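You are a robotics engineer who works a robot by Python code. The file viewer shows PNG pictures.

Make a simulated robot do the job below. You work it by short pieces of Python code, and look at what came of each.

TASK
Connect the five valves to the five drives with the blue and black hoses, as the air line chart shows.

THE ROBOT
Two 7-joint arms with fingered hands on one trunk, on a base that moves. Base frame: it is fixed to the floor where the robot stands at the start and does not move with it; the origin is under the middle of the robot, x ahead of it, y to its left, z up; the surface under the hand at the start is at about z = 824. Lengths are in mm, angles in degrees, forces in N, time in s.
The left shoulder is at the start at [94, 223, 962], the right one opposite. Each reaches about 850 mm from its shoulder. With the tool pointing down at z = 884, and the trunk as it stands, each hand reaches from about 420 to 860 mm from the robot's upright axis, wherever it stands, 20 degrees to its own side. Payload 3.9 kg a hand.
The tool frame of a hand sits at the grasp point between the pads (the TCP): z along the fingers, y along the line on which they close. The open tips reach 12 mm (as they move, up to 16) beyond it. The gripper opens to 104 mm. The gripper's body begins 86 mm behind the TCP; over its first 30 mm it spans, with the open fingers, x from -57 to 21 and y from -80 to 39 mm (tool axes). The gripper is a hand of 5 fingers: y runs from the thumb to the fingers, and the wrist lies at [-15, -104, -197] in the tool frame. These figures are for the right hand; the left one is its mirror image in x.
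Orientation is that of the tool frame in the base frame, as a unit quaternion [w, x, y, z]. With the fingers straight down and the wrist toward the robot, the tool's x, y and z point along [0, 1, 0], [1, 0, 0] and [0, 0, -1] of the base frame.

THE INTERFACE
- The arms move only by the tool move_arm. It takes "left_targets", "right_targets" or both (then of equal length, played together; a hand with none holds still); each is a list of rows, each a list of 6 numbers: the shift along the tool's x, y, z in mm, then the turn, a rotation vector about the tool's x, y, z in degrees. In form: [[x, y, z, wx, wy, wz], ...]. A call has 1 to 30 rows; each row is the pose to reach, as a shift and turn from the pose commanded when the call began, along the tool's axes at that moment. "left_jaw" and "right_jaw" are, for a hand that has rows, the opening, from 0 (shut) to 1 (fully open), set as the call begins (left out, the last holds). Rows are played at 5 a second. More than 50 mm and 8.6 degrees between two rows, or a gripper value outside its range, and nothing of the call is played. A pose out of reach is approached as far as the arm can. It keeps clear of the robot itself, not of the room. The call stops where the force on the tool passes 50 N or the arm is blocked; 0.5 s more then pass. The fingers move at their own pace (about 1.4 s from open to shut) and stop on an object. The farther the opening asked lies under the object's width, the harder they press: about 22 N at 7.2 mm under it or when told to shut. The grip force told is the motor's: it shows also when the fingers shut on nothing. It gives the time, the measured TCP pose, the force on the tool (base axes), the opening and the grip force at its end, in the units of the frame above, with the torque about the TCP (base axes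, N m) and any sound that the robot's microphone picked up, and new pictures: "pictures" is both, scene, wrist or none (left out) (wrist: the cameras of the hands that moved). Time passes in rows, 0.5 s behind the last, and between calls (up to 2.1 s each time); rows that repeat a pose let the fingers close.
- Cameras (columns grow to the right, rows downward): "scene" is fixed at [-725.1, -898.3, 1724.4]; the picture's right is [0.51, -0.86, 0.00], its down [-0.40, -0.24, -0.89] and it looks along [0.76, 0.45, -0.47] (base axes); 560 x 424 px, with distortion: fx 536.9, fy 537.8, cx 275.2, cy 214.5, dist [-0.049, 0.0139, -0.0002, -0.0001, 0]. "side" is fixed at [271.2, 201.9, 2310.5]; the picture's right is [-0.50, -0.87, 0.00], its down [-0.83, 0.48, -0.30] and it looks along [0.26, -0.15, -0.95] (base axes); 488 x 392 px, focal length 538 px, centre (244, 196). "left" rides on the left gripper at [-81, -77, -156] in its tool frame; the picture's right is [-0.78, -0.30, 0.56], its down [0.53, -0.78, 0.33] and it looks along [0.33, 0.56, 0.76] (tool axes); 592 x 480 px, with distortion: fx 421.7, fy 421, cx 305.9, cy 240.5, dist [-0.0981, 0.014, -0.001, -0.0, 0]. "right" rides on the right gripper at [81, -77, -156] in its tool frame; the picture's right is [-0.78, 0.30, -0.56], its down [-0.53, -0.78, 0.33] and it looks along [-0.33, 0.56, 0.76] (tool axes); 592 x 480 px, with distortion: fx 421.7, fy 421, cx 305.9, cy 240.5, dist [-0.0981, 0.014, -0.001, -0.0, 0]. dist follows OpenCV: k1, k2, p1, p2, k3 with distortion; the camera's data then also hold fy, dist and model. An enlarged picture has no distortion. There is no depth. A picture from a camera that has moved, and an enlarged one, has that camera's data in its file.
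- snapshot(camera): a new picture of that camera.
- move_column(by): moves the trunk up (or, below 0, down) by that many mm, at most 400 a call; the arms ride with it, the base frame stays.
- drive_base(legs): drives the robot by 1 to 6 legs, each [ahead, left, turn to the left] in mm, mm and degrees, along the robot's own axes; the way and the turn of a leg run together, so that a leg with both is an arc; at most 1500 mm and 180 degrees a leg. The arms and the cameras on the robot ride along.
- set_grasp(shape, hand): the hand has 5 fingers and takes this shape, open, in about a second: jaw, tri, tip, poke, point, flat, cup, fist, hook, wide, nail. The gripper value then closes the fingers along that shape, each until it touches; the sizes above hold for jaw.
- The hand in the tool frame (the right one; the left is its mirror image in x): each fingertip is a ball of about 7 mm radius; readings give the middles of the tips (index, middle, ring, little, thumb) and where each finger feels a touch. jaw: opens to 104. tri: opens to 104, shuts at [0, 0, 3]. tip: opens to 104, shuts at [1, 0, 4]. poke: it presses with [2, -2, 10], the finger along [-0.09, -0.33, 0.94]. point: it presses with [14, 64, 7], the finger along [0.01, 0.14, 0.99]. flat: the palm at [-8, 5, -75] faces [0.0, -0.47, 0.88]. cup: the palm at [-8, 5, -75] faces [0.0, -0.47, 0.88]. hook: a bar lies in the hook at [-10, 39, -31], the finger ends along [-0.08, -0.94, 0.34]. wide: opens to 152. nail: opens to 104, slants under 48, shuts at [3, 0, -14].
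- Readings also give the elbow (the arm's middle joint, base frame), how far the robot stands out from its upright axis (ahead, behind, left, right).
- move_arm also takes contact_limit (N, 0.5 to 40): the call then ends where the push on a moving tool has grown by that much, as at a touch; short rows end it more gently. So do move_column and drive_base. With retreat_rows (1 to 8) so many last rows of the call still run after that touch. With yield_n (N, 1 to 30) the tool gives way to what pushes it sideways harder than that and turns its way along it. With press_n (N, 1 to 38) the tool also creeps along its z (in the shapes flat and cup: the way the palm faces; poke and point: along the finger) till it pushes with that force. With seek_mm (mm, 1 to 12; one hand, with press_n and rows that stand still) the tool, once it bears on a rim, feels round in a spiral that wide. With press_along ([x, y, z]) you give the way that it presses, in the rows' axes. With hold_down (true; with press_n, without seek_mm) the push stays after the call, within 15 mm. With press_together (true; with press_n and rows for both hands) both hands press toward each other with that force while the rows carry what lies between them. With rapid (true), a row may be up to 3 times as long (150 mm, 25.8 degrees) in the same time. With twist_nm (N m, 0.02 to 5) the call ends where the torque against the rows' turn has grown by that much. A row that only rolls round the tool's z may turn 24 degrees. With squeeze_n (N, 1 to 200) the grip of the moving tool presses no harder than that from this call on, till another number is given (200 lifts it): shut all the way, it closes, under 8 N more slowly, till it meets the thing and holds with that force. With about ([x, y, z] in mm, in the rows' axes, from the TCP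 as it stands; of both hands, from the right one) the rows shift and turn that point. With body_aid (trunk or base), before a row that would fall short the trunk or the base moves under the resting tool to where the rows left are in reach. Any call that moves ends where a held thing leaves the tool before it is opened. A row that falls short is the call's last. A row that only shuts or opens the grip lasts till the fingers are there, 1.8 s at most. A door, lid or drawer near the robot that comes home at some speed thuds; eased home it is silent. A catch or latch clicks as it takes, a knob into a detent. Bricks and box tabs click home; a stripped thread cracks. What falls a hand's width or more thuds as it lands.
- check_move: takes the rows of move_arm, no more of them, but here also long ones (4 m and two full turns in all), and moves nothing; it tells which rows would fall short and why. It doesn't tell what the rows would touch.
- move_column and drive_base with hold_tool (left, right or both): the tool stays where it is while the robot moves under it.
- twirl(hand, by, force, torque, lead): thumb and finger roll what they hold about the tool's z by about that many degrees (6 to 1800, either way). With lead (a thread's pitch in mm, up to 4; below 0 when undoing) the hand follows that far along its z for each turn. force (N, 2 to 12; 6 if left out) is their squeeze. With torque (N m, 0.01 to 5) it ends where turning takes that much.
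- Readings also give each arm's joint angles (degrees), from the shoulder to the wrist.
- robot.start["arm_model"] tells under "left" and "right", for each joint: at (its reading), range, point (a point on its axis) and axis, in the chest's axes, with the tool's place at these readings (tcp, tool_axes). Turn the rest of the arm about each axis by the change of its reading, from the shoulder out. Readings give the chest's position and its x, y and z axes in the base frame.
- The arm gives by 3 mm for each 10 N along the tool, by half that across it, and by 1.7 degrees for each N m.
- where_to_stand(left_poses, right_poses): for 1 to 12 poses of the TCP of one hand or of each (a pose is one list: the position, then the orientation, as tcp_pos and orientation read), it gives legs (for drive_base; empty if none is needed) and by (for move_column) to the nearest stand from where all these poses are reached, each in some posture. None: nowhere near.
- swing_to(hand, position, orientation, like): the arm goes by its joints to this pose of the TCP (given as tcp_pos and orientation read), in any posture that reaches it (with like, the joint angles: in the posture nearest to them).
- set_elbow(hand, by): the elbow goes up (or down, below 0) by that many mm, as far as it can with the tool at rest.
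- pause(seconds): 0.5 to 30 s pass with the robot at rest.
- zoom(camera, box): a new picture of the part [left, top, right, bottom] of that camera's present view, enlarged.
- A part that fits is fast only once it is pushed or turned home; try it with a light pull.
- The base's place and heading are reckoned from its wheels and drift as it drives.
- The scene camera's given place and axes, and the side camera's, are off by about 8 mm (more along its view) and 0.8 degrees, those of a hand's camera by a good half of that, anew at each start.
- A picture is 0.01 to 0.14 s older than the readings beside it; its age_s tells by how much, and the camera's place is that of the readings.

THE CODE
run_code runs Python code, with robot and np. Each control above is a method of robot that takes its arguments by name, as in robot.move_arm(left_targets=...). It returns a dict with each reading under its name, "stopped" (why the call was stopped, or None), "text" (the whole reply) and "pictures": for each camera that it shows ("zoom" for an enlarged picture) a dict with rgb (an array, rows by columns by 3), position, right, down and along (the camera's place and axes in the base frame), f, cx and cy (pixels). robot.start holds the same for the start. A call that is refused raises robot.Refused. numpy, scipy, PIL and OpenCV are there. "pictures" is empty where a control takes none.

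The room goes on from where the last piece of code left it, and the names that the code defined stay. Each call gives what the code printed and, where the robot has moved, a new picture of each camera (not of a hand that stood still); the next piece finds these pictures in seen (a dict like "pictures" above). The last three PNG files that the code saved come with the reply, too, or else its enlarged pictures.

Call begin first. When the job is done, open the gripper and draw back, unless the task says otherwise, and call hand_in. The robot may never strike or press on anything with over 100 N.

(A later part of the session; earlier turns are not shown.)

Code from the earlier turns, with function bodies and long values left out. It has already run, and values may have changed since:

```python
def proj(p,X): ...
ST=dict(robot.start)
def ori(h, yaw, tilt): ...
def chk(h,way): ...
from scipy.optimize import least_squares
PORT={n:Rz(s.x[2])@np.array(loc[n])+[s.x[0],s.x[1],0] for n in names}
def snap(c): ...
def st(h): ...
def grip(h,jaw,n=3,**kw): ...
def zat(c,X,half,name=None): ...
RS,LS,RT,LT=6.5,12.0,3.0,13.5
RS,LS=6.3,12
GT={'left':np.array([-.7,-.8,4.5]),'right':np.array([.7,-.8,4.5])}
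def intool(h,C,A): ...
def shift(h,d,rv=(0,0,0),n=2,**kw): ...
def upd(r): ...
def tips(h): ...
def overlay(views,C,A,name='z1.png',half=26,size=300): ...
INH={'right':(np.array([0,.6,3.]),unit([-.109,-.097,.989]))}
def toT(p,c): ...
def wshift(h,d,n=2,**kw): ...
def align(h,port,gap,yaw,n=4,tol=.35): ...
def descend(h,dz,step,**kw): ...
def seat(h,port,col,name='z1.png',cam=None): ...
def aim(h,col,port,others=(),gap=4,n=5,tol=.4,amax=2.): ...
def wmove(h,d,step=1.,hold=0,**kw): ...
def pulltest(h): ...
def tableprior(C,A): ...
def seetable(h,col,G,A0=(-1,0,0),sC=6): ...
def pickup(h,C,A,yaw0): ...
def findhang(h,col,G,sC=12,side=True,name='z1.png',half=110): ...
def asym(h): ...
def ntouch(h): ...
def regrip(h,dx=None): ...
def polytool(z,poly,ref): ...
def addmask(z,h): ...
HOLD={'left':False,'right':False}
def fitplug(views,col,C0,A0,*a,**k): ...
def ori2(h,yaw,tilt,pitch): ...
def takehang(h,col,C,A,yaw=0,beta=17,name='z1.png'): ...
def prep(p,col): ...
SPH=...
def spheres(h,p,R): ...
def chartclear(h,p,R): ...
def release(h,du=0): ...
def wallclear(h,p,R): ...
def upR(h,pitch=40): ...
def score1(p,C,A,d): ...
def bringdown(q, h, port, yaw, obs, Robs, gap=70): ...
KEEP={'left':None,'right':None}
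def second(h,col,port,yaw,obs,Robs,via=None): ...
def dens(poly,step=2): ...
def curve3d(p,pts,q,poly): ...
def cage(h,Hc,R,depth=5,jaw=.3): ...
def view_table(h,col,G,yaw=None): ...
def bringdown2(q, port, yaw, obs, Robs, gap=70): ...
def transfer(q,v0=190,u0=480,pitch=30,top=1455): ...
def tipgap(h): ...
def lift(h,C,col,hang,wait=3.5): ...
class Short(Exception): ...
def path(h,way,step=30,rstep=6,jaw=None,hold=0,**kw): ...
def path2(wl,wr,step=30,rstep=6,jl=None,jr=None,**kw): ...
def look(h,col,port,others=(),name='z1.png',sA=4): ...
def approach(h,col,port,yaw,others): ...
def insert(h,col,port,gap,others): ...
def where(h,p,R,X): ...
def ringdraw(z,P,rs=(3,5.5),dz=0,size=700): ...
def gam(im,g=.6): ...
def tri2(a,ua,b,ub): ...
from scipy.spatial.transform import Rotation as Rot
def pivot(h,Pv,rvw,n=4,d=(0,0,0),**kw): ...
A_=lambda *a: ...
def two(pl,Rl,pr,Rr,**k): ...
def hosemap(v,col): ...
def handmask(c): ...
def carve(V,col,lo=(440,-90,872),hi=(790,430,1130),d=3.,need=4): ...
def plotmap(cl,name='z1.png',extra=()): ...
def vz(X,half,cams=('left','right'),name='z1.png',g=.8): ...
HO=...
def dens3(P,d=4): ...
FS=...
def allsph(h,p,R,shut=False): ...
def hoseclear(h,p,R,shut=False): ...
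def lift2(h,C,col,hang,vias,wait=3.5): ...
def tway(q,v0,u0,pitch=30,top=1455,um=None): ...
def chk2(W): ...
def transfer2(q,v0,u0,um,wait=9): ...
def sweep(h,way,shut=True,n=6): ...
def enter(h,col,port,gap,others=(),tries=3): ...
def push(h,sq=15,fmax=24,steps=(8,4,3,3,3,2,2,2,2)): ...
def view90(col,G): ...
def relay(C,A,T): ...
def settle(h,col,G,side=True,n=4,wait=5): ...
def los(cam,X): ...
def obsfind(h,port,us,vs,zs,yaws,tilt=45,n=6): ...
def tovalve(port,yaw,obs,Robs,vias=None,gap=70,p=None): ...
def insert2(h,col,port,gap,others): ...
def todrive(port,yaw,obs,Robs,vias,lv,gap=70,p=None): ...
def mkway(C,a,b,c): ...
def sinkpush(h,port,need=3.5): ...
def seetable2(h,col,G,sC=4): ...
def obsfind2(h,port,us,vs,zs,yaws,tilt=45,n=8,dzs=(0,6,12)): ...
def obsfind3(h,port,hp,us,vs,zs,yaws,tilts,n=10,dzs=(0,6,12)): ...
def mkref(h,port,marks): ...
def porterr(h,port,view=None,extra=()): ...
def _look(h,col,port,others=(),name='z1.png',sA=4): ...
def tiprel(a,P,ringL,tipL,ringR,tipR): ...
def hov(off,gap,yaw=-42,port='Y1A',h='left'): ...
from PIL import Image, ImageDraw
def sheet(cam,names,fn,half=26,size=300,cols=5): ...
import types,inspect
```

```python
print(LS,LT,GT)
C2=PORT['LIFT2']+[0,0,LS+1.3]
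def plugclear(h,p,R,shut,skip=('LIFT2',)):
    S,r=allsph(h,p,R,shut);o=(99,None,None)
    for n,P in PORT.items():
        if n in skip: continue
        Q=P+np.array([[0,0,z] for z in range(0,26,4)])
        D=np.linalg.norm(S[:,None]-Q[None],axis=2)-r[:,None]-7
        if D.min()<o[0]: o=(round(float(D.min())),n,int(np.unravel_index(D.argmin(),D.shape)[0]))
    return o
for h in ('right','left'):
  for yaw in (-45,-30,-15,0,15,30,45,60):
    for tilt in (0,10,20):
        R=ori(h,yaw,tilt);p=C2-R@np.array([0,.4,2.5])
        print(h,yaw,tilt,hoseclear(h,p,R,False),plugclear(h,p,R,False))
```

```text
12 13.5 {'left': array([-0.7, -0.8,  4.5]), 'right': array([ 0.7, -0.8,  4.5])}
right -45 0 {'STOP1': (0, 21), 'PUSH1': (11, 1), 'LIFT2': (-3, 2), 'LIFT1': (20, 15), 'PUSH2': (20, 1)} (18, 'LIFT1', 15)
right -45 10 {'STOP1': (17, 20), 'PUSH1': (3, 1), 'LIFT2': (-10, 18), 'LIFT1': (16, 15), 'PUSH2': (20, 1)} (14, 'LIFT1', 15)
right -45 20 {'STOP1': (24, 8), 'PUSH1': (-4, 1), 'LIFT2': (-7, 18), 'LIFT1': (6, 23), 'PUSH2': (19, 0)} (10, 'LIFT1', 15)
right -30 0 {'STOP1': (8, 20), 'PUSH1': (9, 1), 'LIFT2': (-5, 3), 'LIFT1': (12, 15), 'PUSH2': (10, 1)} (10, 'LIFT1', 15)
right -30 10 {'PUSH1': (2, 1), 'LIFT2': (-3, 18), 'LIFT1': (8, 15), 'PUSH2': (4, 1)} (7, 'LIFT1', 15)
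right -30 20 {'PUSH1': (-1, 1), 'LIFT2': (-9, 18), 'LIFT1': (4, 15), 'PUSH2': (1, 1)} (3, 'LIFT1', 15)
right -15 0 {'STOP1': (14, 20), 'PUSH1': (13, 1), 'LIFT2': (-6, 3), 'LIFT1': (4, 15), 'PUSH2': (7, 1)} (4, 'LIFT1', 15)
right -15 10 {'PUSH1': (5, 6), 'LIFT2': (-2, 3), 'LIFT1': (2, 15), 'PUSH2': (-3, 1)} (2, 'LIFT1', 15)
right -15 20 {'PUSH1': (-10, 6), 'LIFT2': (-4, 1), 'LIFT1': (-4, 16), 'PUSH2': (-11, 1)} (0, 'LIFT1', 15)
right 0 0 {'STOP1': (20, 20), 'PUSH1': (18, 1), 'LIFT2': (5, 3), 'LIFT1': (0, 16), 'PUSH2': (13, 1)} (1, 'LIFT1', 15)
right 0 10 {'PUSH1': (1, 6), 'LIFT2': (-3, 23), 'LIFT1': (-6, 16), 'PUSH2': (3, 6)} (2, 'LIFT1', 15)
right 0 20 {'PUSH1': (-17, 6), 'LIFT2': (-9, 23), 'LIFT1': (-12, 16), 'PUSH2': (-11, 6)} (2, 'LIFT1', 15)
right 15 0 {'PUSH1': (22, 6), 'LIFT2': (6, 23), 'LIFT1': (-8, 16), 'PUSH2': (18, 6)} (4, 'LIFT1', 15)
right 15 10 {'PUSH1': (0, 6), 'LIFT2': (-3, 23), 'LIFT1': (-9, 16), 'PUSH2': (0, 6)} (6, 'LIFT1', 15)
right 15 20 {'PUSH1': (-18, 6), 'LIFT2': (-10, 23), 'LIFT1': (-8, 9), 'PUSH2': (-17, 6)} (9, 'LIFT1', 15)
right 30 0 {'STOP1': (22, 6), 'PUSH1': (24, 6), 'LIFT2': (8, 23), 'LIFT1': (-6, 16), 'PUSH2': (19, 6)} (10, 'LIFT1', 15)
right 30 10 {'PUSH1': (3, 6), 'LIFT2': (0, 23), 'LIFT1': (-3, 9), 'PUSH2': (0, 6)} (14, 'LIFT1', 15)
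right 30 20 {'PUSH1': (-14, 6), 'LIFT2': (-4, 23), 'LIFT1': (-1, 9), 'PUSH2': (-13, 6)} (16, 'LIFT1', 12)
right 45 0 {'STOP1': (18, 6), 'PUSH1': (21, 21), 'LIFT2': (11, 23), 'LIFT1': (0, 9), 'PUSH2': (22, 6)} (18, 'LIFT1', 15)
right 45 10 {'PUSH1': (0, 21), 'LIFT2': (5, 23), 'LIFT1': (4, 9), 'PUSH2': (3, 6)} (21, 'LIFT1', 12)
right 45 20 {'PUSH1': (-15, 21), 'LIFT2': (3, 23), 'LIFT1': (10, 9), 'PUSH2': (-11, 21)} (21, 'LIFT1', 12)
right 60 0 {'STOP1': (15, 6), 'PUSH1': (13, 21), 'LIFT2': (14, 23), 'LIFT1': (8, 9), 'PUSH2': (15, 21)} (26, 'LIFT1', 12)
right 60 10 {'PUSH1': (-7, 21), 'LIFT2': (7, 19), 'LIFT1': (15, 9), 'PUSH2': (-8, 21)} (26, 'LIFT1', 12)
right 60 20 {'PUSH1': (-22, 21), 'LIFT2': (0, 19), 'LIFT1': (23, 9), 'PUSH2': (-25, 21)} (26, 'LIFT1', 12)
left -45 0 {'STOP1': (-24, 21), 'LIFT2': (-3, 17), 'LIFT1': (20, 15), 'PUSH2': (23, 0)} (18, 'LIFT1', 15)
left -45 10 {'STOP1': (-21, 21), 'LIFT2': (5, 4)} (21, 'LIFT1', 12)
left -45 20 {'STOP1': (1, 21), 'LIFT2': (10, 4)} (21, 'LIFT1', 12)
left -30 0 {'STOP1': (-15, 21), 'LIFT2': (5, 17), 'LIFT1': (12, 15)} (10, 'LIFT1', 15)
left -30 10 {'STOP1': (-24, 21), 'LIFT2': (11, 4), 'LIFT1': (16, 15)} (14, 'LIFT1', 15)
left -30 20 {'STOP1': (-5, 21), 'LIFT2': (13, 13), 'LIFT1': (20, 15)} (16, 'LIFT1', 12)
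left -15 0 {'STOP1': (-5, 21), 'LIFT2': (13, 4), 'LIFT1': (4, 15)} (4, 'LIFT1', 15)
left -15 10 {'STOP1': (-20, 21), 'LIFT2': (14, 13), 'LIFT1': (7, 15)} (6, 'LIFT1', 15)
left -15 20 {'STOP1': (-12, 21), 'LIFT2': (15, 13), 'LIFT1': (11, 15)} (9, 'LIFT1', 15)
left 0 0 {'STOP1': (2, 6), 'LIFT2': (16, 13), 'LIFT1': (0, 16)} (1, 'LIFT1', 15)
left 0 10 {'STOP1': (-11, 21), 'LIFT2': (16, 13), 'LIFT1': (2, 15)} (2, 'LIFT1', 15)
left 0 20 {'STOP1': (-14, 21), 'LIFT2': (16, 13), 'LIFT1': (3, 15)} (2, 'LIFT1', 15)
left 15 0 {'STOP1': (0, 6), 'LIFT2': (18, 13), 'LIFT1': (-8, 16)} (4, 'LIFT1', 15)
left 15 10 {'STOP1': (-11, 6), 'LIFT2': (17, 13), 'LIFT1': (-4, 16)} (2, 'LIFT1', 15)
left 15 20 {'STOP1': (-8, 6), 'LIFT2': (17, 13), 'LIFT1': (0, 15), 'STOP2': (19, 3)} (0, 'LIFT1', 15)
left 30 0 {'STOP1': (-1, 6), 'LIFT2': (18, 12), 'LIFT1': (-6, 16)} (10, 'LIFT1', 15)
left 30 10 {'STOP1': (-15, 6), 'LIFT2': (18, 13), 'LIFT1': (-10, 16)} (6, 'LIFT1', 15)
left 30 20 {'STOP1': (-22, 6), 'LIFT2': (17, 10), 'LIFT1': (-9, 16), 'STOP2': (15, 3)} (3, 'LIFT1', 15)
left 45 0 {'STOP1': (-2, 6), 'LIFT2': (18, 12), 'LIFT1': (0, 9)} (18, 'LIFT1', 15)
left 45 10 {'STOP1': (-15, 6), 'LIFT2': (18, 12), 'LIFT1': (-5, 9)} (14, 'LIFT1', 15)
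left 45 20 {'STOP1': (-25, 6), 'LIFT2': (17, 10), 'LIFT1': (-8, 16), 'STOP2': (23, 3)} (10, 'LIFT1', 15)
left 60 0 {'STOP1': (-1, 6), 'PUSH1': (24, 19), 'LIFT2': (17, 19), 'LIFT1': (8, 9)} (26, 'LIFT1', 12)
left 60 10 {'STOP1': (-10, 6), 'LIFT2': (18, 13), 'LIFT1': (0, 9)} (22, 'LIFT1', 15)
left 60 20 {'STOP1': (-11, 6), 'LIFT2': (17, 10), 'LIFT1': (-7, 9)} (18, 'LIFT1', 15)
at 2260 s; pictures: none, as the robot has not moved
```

```python
def overl(cam,name,s=2):
    v=snap(cam);im=Image.fromarray(v['rgb']).resize((v['rgb'].shape[1]*s,v['rgb'].shape[0]*s),Image.LANCZOS);d=ImageDraw.Draw(im)
    for n,c in (('STOP1','red'),('PUSH1','orange'),('PUSH2','magenta'),('LIFT1','lime'),('LIFT2','yellow')):
        for X in dens3(HO[n],8):
            x,y=np.array(proj(v,X)).ravel()[:2]*s
            d.ellipse([x-1.5,y-1.5,x+1.5,y+1.5],fill=c)
    im.save(name);return v
vr=overl('right','s1.png');vl=overl('left','s2.png')
def sw(h,pts,R,shut=False,n=8):
    o={}
    for a,b in zip(pts[:-1],pts[1:]):
        for i in range(n+1):
            q=a+(b-a)*i/n
            for k,x in hoseclear(h,q,R,shut).items():
                if k not in o or x[0]<o[k][0]: o[k]=x+(int(q[2]),)
    return o
for yaw in (45,55,65):
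  for pitch in (0,8):
    R=ori2('right',yaw,0,pitch);p=C2-R@np.array([0,.4,2.5])
    for d1,d2 in [((0,0,70),(0,0,220)),((0,0,70),(-60,-20,200)),((-10,0,70),(-80,-30,160)),((-10,-5,70),(-100,-40,110))]:
        print(yaw,pitch,d1,d2,sw('right',[p,p+d1,p+d2],R))
```

```text
45 0 (0, 0, 70) (0, 0, 220) {'STOP1': (-12, 0, 956), 'PUSH1': (18, 1, 930), 'LIFT2': (9, 12, 913), 'LIFT1': (0, 9, 886), 'PUSH2': (5, 1, 948)}
45 0 (0, 0, 70) (-60, -20, 200) {'STOP1': (-12, 0, 956), 'PUSH1': (18, 1, 930), 'LIFT2': (9, 12, 913), 'LIFT1': (0, 9, 886), 'PUSH2': (5, 1, 948)}
45 0 (-10, 0, 70) (-80, -30, 160) {'STOP1': (-11, 0, 948), 'PUSH1': (21, 21, 886), 'LIFT2': (7, 11, 913), 'LIFT1': (0, 9, 886), 'PUSH2': (11, 1, 948)}
45 0 (-10, -5, 70) (-100, -40, 110) {'STOP1': (-7, 0, 948), 'PUSH1': (19, 1, 921), 'LIFT2': (5, 11, 921), 'LIFT1': (0, 9, 886), 'PUSH2': (8, 1, 948)}
45 8 (0, 0, 70) (0, 0, 220) {'PUSH1': (15, 1, 921), 'LIFT2': (6, 23, 886), 'LIFT1': (-9, 9, 886), 'PUSH2': (5, 1, 939), 'STOP1': (-3, 17, 975)}
45 8 (0, 0, 70) (-60, -20, 200) {'PUSH1': (15, 1, 921), 'LIFT2': (6, 23, 886), 'LIFT1': (-9, 9, 886), 'PUSH2': (5, 1, 939), 'STOP1': (-1, 0, 947)}
45 8 (-10, 0, 70) (-80, -30, 160) {'PUSH1': (18, 1, 921), 'LIFT2': (6, 23, 886), 'LIFT1': (-9, 9, 886), 'PUSH2': (11, 1, 930), 'STOP1': (0, 0, 939)}
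45 8 (-10, -5, 70) (-100, -40, 110) {'PUSH1': (16, 1, 921), 'LIFT2': (6, 23, 886), 'LIFT1': (-9, 9, 886), 'PUSH2': (8, 1, 939), 'STOP1': (3, 0, 939)}
55 0 (0, 0, 70) (0, 0, 220) {'STOP1': (-13, 0, 948), 'PUSH1': (15, 21, 886), 'LIFT2': (8, 12, 913), 'LIFT1': (4, 9, 886), 'PUSH2': (10, 1, 956)}
55 0 (0, 0, 70) (-60, -20, 200) {'STOP1': (-13, 0, 948), 'PUSH1': (15, 21, 886), 'LIFT2': (8, 12, 913), 'LIFT1': (4, 9, 886), 'PUSH2': (10, 1, 956)}
55 0 (-10, 0, 70) (-80, -30, 160) {'STOP1': (-11, 0, 948), 'PUSH1': (15, 21, 886), 'LIFT2': (8, 11, 913), 'LIFT1': (4, 9, 886), 'PUSH2': (17, 1, 948)}
55 0 (-10, -5, 70) (-100, -40, 110) {'STOP1': (-8, 0, 948), 'PUSH1': (15, 21, 886), 'LIFT2': (7, 11, 913), 'LIFT1': (4, 9, 886), 'PUSH2': (14, 1, 948)}
55 8 (0, 0, 70) (0, 0, 220) {'PUSH1': (11, 21, 886), 'LIFT2': (6, 23, 886), 'LIFT1': (-1, 9, 886), 'PUSH2': (9, 1, 939), 'STOP1': (-4, 4, 994)}
55 8 (0, 0, 70) (-60, -20, 200) {'PUSH1': (11, 21, 886), 'LIFT2': (6, 23, 886), 'LIFT1': (-1, 9, 886), 'PUSH2': (9, 1, 939), 'STOP1': (-1, 0, 939)}
55 8 (-10, 0, 70) (-80, -30, 160) {'PUSH1': (11, 21, 886), 'LIFT2': (6, 23, 886), 'LIFT1': (-1, 9, 886), 'PUSH2': (14, 1, 939), 'STOP1': (0, 0, 939)}
55 8 (-10, -5, 70) (-100, -40, 110) {'PUSH1': (11, 21, 886), 'LIFT2': (6, 23, 886), 'LIFT1': (-1, 9, 886), 'PUSH2': (12, 1, 939), 'STOP1': (3, 0, 939)}
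65 0 (0, 0, 70) (0, 0, 220) {'STOP1': (-14, 0, 948), 'PUSH1': (10, 21, 886), 'LIFT2': (6, 12, 921), 'LIFT1': (11, 9, 886), 'PUSH2': (11, 21, 886)}
65 0 (0, 0, 70) (-60, -20, 200) {'STOP1': (-14, 0, 948), 'PUSH1': (10, 21, 886), 'LIFT2': (6, 12, 921), 'LIFT1': (11, 9, 886), 'PUSH2': (11, 21, 886)}
65 0 (-10, 0, 70) (-80, -30, 160) {'STOP1': (-11, 0, 939), 'PUSH1': (10, 21, 886), 'LIFT2': (9, 11, 913), 'LIFT1': (11, 9, 886), 'PUSH2': (11, 21, 886)}
65 0 (-10, -5, 70) (-100, -40, 110) {'STOP1': (-7, 0, 939), 'PUSH1': (10, 21, 886), 'LIFT2': (7, 11, 913), 'LIFT1': (11, 9, 886), 'PUSH2': (11, 21, 886)}
65 8 (0, 0, 70) (0, 0, 220) {'PUSH1': (3, 21, 886), 'LIFT2': (6, 12, 921), 'LIFT1': (6, 9, 886), 'PUSH2': (13, 21, 886), 'STOP1': (-5, 4, 994)}
65 8 (0, 0, 70) (-60, -20, 200) {'PUSH1': (3, 21, 886), 'LIFT2': (6, 12, 921), 'LIFT1': (6, 9, 886), 'PUSH2': (13, 21, 886), 'STOP1': (0, 0, 939)}
65 8 (-10, 0, 70) (-80, -30, 160) {'PUSH1': (3, 21, 886), 'LIFT2': (8, 23, 886), 'LIFT1': (6, 9, 886), 'PUSH2': (13, 21, 886), 'STOP1': (0, 17, 956)}
65 8 (-10, -5, 70) (-100, -40, 110) {'PUSH1': (3, 21, 886), 'LIFT2': (8, 23, 886), 'LIFT1': (6, 9, 886), 'PUSH2': (13, 21, 886), 'STOP1': (4, 0, 930)}
at 2260 s; pictures: s1.png, s2.png
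```

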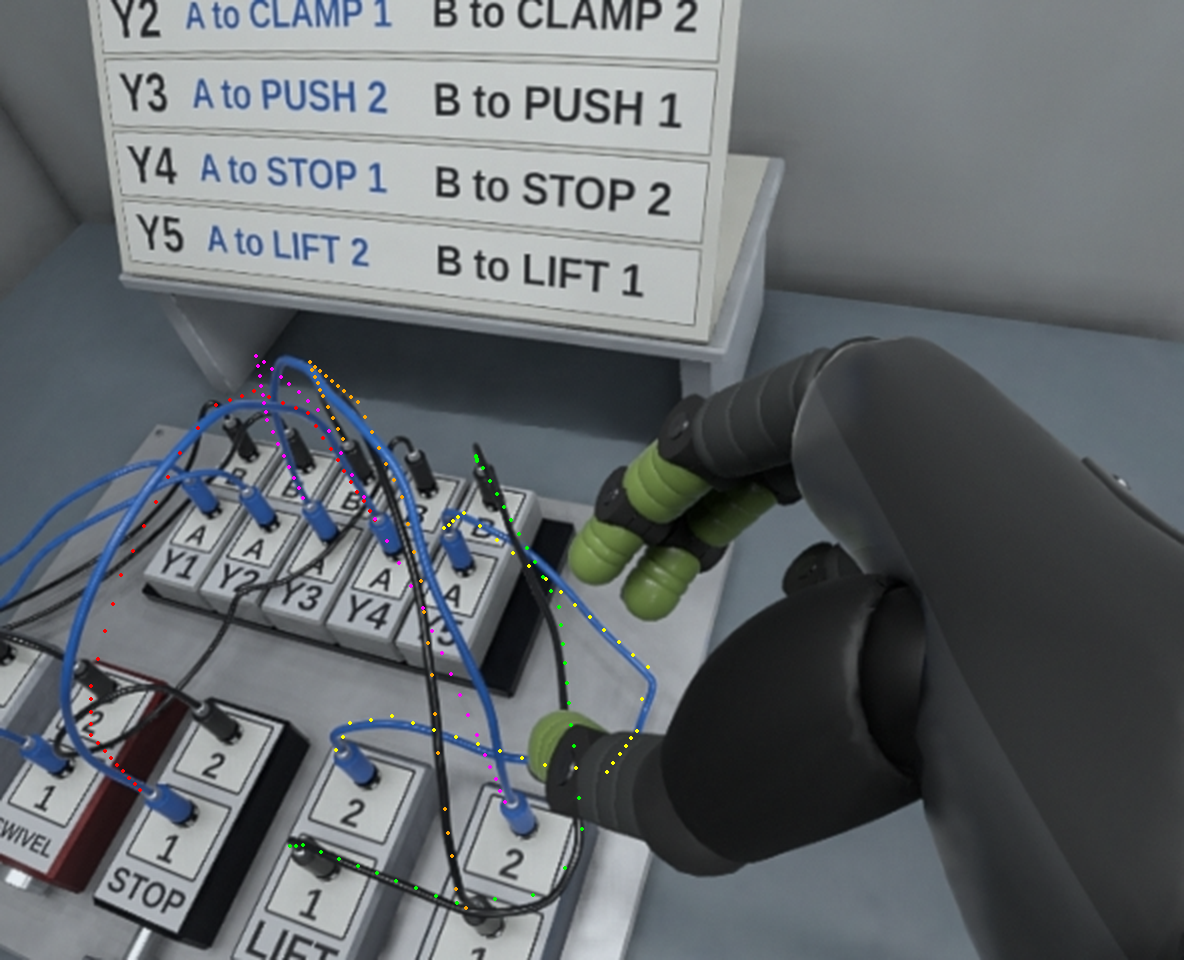

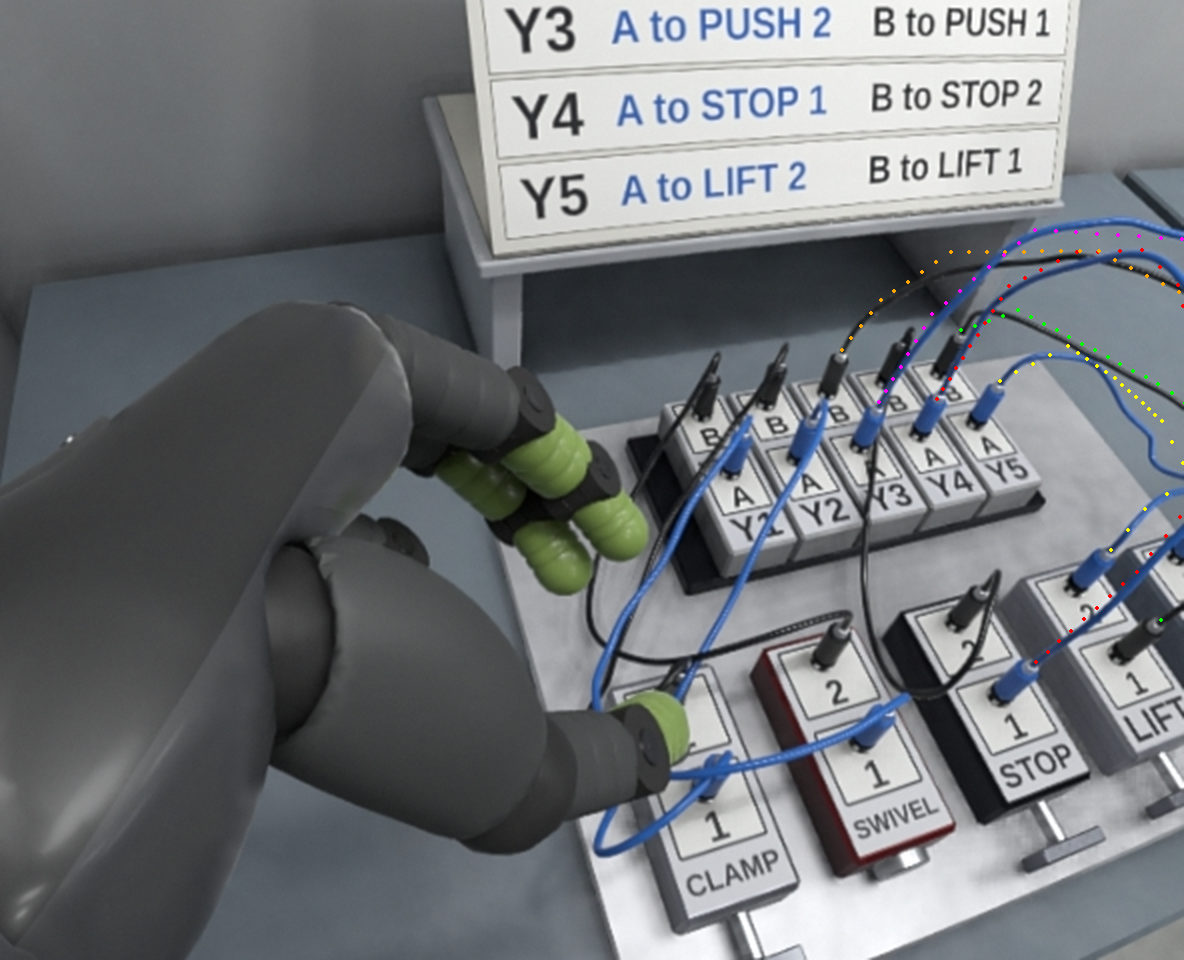

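```python
HO['STOP1']=np.array(HO['STOP1'],float);HO['STOP1'][5:8,1]+=7
HO['PUSH2']=np.array(HO['PUSH2'],float);HO['PUSH2'][1:5,1]-=[6,14,12,6]
HP=np.vstack([dens3(P) for P in HO.values()]);HN=sum([[n]*len(dens3(P)) for n,P in HO.items()],[])
PP=np.vstack([P+np.array([[0,0,z] for z in range(0,26,4)]) for n,P in PORT.items() if n!='LIFT2'])
from scipy.spatial import cKDTree
tH=cKDTree(HP);tP=cKDTree(PP)
def clr(p,R,h='right'):
    S,r=allsph(h,p,R,False);d,i=tH.query(S);a=d-r-2;b=tP.query(S)[0]-r-7
    return np.r_[a,b]
print(np.round(SPH).tolist(),np.round(FS).tolist())
zs=[0,30,65,105,150,210]
def way_of(x):
    R0=ori2('right',x[0],x[1],x[2]);p0=C2-R0@np.array([0,.4,2.5]);W=[(p0,R0)]
    for k in range(1,len(zs)):
        y=x[3+5*(k-1):8+5*(k-1)];W.append((p0+[y[0],y[1],zs[k]],ori2('right',x[0]+y[2],x[1]+y[3],x[2]+y[4])))
    return W
def prof(W,n=4):
    o=[]
    for a,b in zip(W[:-1],W[1:]):
        rv=Rot.from_matrix(a[1].T@b[1]).as_rotvec()
        for i in range(n+1): o.append(clr(a[0]+(b[0]-a[0])*i/n,a[1]@Rot.from_rotvec(rv*i/n).as_matrix()))
    return np.array(o)
def res_(x):
    c=prof(way_of(x));Y=np.vstack([np.zeros(5),x[3:].reshape(-1,5)])
    return np.r_[np.maximum(0,16-c).ravel(),(np.diff(Y,axis=0)*[.12,.12,.3,.3,.3]).ravel(),Y[1]*[2,2,2,2,2],x[1]*.6,x[2]*1.5,(x[0]-55)*.1]
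x0=np.r_[58,0,0,np.array([[0,0,0,0,0],[-8,-5,0,0,5],[-30,-10,0,3,10],[-60,-20,0,5,15],[-90,-30,0,5,15]]).ravel()].astype(float)
s=least_squares(res_,x0,diff_step=None,max_nfev=40);xw=s.x;W=way_of(xw)
print(np.round(xw[:3],1),np.round(xw[3:].reshape(-1,5),1));print(np.round(prof(W).min(1)))
for p_,R_ in W: print(np.round(p_),hoseclear('right',p_,R_))
print(chk('right',[(A_(450,-20,1110),ori('right',30,25))]+W[::-1]))
```

```text
[[12.0, 35.0, -92.0, 16.0], [-45.0, 30.0, -88.0, 16.0], [-25.0, 35.0, -50.0, 11.0], [-42.0, 30.0, -55.0, 11.0], [9.0, 38.0, -40.0, 11.0], [-9.0, 38.0, -40.0, 11.0], [-15.0, 10.0, -125.0, 32.0], [-15.0, -104.0, -197.0, 55.0], [81.0, -77.0, -156.0, 25.0], [0.0, -50.0, -55.0, 15.0]] [[8.0, 19.0, 3.0, 8.0], [-10.0, 19.0, 4.0, 8.0], [0.0, -20.0, 2.0, 8.0], [9.0, 29.0, -18.0, 9.0], [-9.0, 29.0, -18.0, 9.0], [0.0, -33.0, -22.0, 11.0], [0.0, -45.0, -42.0, 13.0], [10.0, 38.0, -65.0, 13.0], [-9.0, 38.0, -65.0, 13.0], [0.0, -40.0, -85.0, 22.0], [0.0, -25.0, -110.0, 30.0], [-15.0, -45.0, -150.0, 38.0], [45.0, -85.0, -175.0, 15.0], [-20.0, 5.0, -85.0, 25.0]]
[61.2  1.7 -0.6] [[ -1.6   0.1  -1.2   2.3   3.5]
 [-16.9   0.7   1.3   8.7  19.3]
 [-14.1  -0.9   2.    9.8  19.1]
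 [-13.    0.7   2.2  10.3  18.9]
 [-13.    0.8   2.2  10.4  18.9]]
[10. 12. 11. 10.  9.  9. 12. 15. 16. 16. 16. 16. 18. 16. 16. 16. 17. 18. 19. 21. 21. 22. 28. 37. 48.]
[544. 109. 887.] {'STOP1': (20, 6), 'PUSH1': (9, 21), 'LIFT2': (14, 23), 'LIFT1': (10, 9), 'PUSH2': (15, 21)}
[543. 109. 917.] {'STOP1': (14, 0), 'PUSH1': (19, 19), 'LIFT2': (8, 12), 'LIFT1': (17, 15), 'PUSH2': (23, 6)}
[527. 110. 952.] {'STOP1': (22, 17), 'PUSH1': (17, 9), 'LIFT1': (15, 12), 'PUSH2': (15, 1)}
[530. 108. 992.] {'STOP1': (16, 4)}
[ 531.  110. 1037.] {'STOP1': (21, 10)}
[ 531.  110. 1097.] {}
every row is in reach
right fingertips at the last pose, as now bent (base frame): [[559.0, -59.0, 884.0], [571.0, -72.0, 883.0], [562.0, -104.0, 943.0], [570.0, -114.0, 948.0], [532.0, -95.0, 885.0]]
at 2260 s; pictures: scene, side
```

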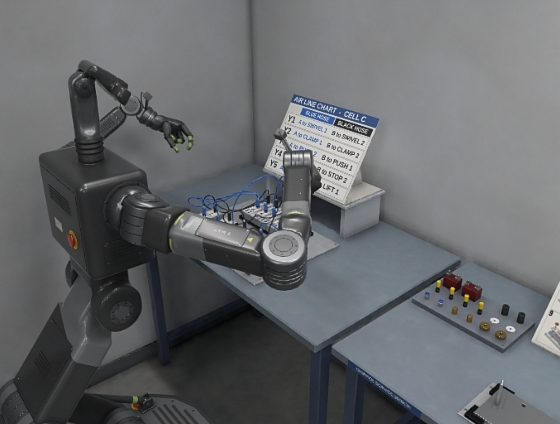

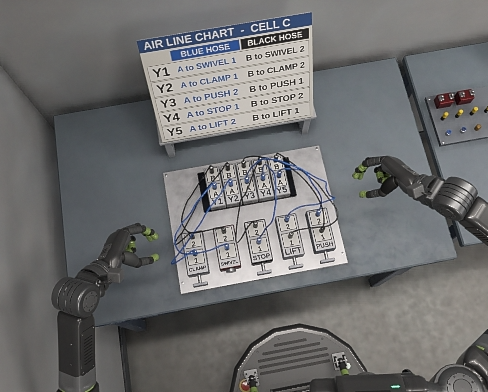

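```python
obsfind3('left','LIFT2',W[0],us=(440,470,500,530),vs=(290,320,350),zs=(990,1020,1050),yaws=(-55,-40,-25,-10),tilts=(35,45),n=8)
print(sweep('right',[(A_(500,20,1115),ori2('right',35,25,10)),W[-1]],False))
```

```text
(7.3, 15, 14, (530, 290, 990), -25, 35, [456.0, 225.0], array([ 469.,  341., 1160.]), 204)
(7.2, 15, 10, (530, 290, 990), -55, 35, [353.0, 186.0], array([ 503.,  365., 1160.]), 204)
(7.2, 15, 12, (530, 290, 990), -40, 35, [405.0, 200.0], array([ 484.,  355., 1160.]), 204)
(7.2, 15, 16, (530, 290, 990), -10, 45, [469.0, 288.0], array([ 463.,  352., 1154.]), 204)
(7.1, 13, 17, (500, 290, 990), -40, 35, [374.0, 187.0], array([ 454.,  355., 1160.]), 209)
(7.1, 13, 18, (500, 290, 990), -25, 45, [400.0, 227.0], array([ 451.,  368., 1154.]), 209)
(7.1, 16, 11, (530, 290, 990), -40, 45, [380.0, 221.0], array([ 503.,  378., 1154.]), 204)
(7.1, 15, 13, (530, 290, 990), -25, 45, [426.0, 249.0], array([ 481.,  368., 1154.]), 204)
{}
at 2260 s; pictures: none, as the robot has not moved
```

```python
pL=A_(500,350,1020);RL=ori('left',-25,45)
px,cam=where('left',pL,RL,PORT['LIFT2']+[0,0,10]);print(px,cam,los(cam,PORT['LIFT2']),hoseclear('left',pL,RL),sweep('left',[(pL,RL)],False))
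r=path('left',[(pL,RL)],step=20,contact_limit=6.);print(r['stopped']);st('left')
r=path('right',[(A_(500,20,1120),ori2('right',35,25,10)),W[-1]],step=15,contact_limit=6.);print(r['stopped']);st('right')
sheet('left',['LIFT2','LIFT1'],'s1.png',half=20,size=480,cols=2)
```

```text
[427.0, 220.0] [ 451.2  427.7 1183.6] 19.175896155575394 {} {}
None
left [ 500.7  349.6 1020.6] F [ 0.4  0.  -0.4] open 30.3 grip 0.0 q [37.5, 48.9, -13.9, 95.9, 98.4, -80.3, 13.5] elb [ 200.7  586.4 1020.6]
None
right [ 532.5  109.3 1098.8] F [-0.6  0.2  0.9] open 29.2 grip 0.1 q [77.8, 34.5, -58.6, 94.7, 98.8, -60.3, -7.0] elb [ 337.1 -275.9 1131. ]
at 2274 s; pictures: scene, right, left, side, s1.png
```

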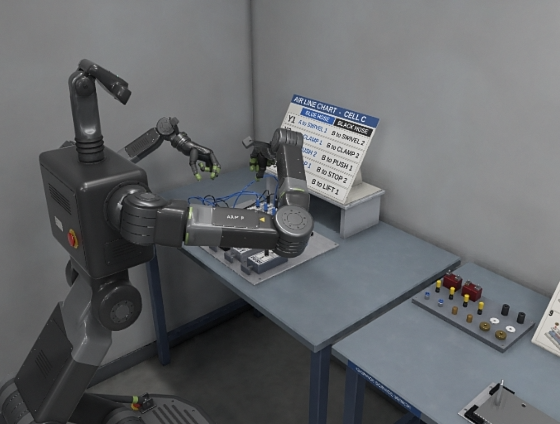

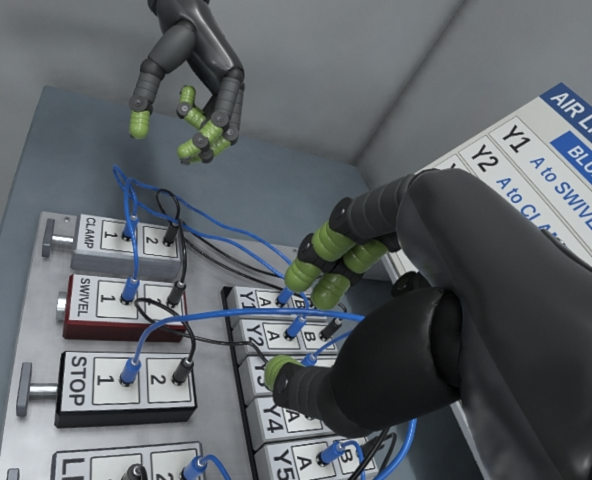

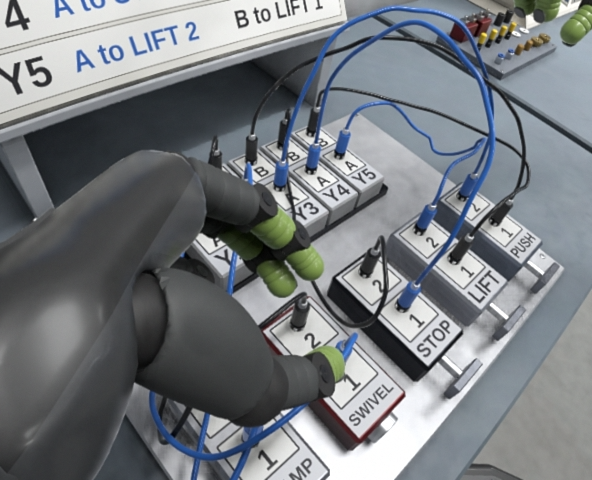

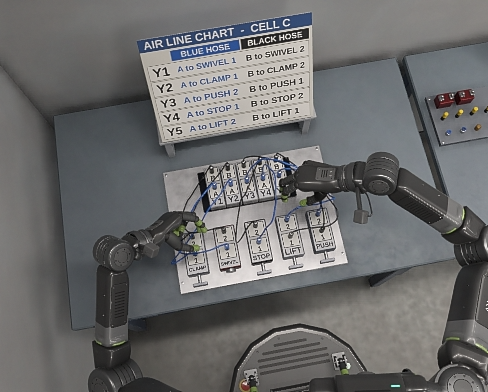

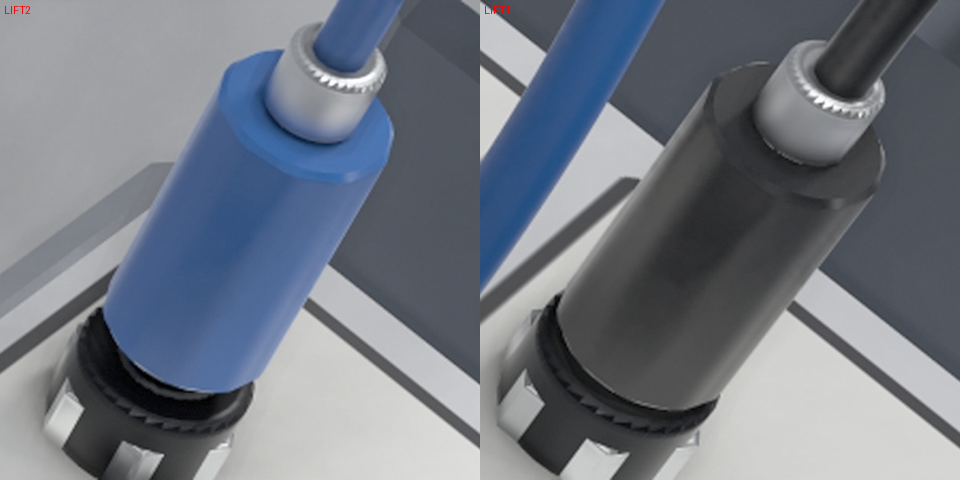

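```python
r=path('right',[W[4],W[3]],step=10,contact_limit=3.);print(r['stopped']);st('right')
if not r['stopped']:
    r=path('right',[W[2]],step=8,contact_limit=3.);print(r['stopped']);st('right')
vz(PORT['LIFT2']+[0,0,60],100,name='z2.png',g=.7)
```

```text
None
right [530.2 107.5 990.6] F [0.3 0.7 0.2] open 29.2 grip 0.1 q [66.4, 36.5, -62.4, 96.7, 93.7, -51.1, -13.9] elb [ 309.1 -286.7 1076.9]
None
right [526.1 109.1 952.8] F [ 0.2 -0.3 -0.5] open 29.2 grip 0.0 q [63.7, 37.1, -65.4, 97.4, 90.5, -46.1, -14.3] elb [ 307.  -287.9 1067.7]
at 2281 s; pictures: scene, right, side, z2.png
```

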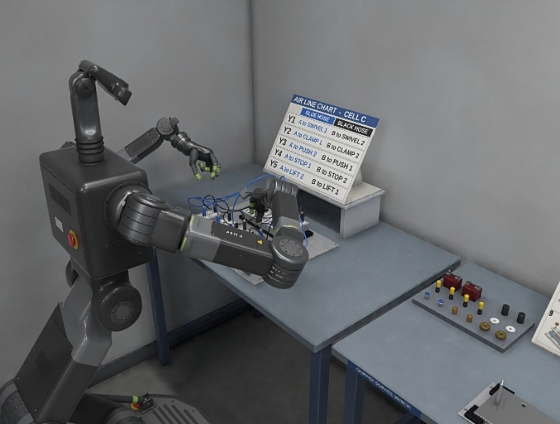

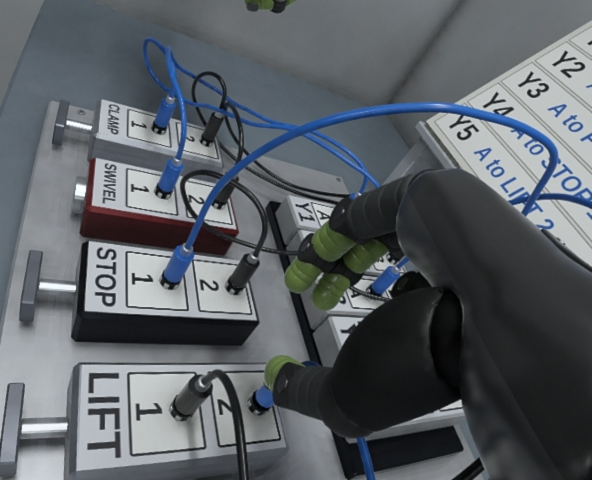

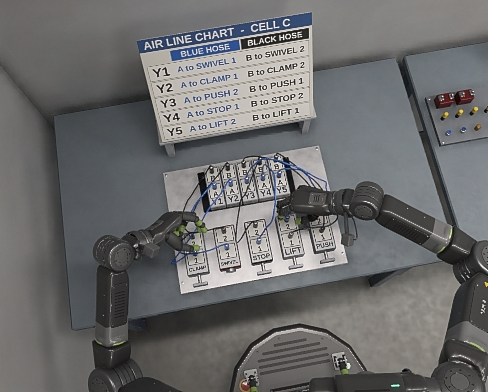

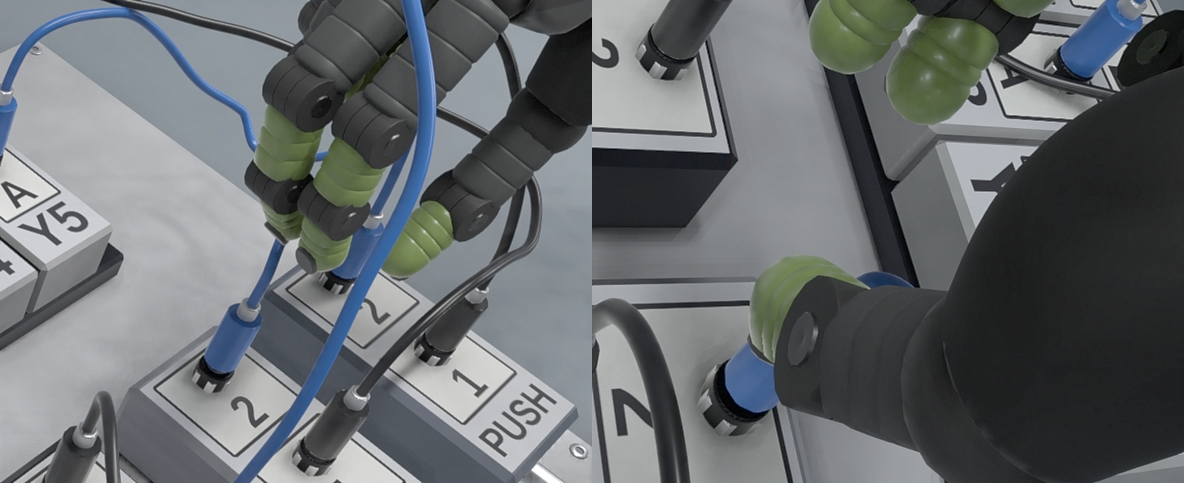

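```python
r=path('right',[W[1]],step=5,rstep=3,contact_limit=3.);print(r['stopped']);st('right')
print(ST['right_elbow'] if 'right_elbow' in ST else '')
vz(PORT['LIFT2']+[0,0,35],60,name='z2.png',g=.7)
```

```text
None
right [542.8 110.1 917.2] F [-0.3 -0.3 -0.4] open 29.2 grip 0.1 q [70.6, 30.2, -73.4, 92.4, 76.5, -56.1, -1.1] elb [ 334.8 -253.2 1083. ]
[230.2, -351.5, 1083.0]
at 2283 s; pictures: scene, right, side, z2.png
```

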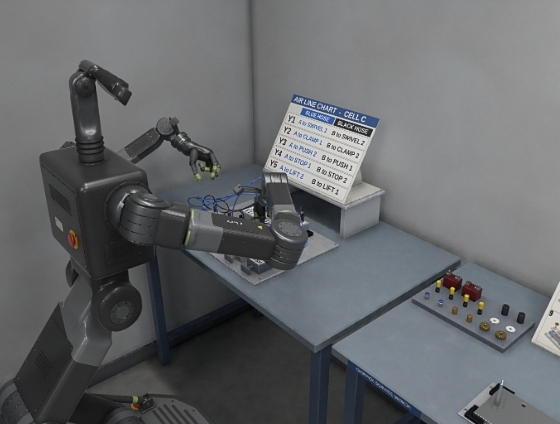

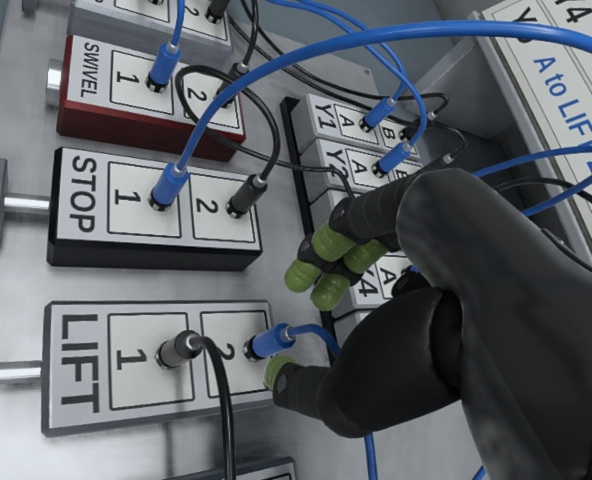

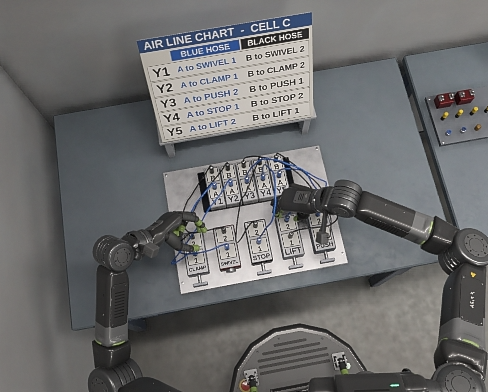

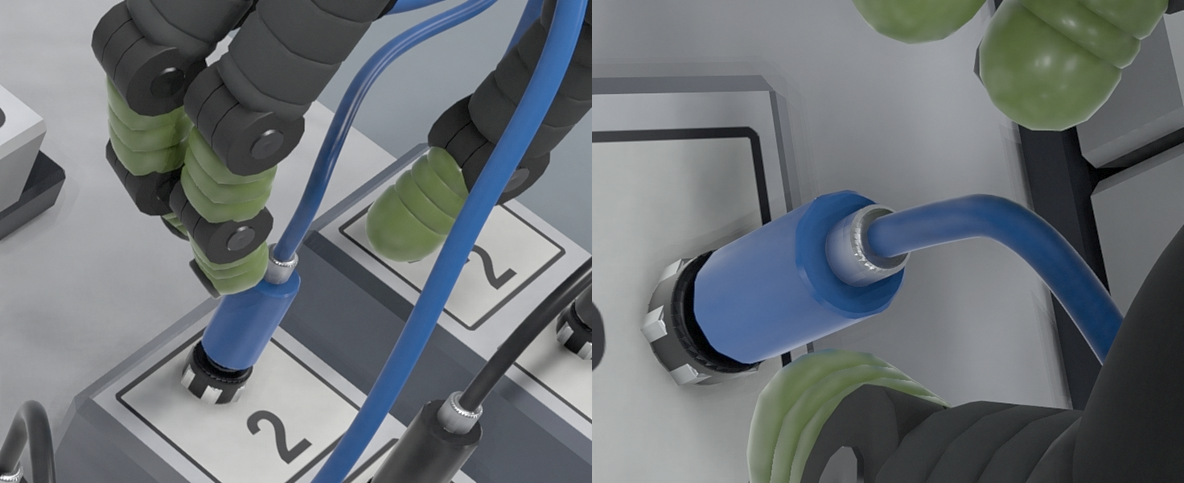

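```python
Rg=ori('right',60,0);pg=C2-Rg@GT['right']
r=path('right',[(pg+[0,0,4],Rg)],step=4,rstep=2,contact_limit=3.);print(r['stopped']);st('right')
z=zat('right',C2,70);Cm,Am,s=fitplug([z],'blue',C2,np.array([0,0,-1.]),2.5,1,n=500);print(Cm,Am,s,intool('right',Cm,Am))
overlay([z],Cm,Am)
vz(PORT['LIFT2']+[0,0,18],40,name='z2.png',g=.7)
```

```text
None
right [547.4 109.4 893. ] F [-0.8  0.5 -0.7] open 29.2 grip 0.1 q [70.1, 28.5, -76.0, 91.6, 70.9, -56.4, 0.4] elb [ 339.5 -244.4 1078.2]
[546.2 109.5 886.2] [-0.  0. -1.] 0.65 (array([ 1.1, -0.5,  6.8]), array([0., 0., 1.]))
at 2285 s; pictures: scene, right, side, z1.png, z2.png
```

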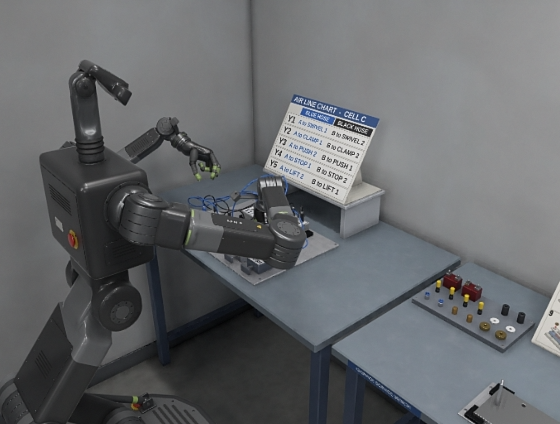

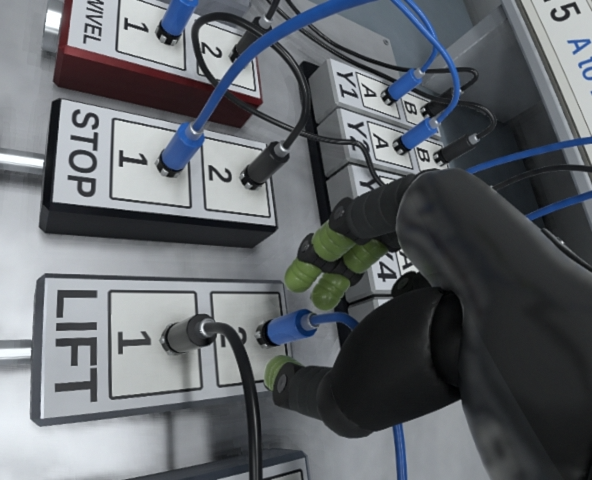

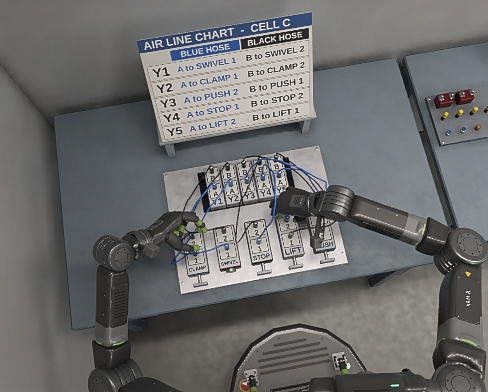

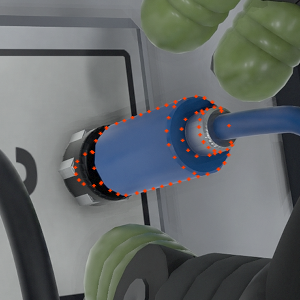

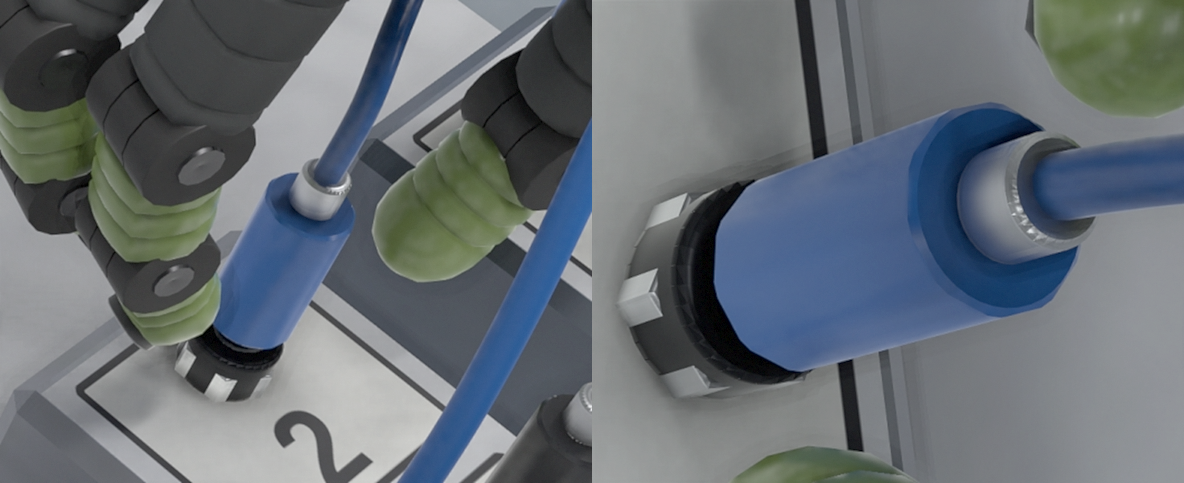

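```python
shift('right',[.4,.3,1.8]);grip('right',0,n=6,squeeze_n=7);HOLD['right']=True
tips('right');st('right')
vz(PORT['LIFT2']+[0,0,14],30,name='z2.png',g=.7)
```

```text
right open 4.5 grip 4.7 [[8.1, 9.0, 4.5], [-8.8, 7.3, 3.7], [1.5, -11.4, 2.9]] [[6.5, 4.1, 4.1], [-4.1, 5.1, 4.5], None, None, [-0.4, -6.7, 3.9]]
right [545.7 109.5 890.5] F [ 0.9 -0.2  0. ] open 4.5 grip 4.7 q [69.9, 28.5, -76.1, 91.6, 70.6, -56.3, 0.6] elb [ 336.7 -244.1 1078.8]
at 2287 s; pictures: scene, right, side, z2.png
```

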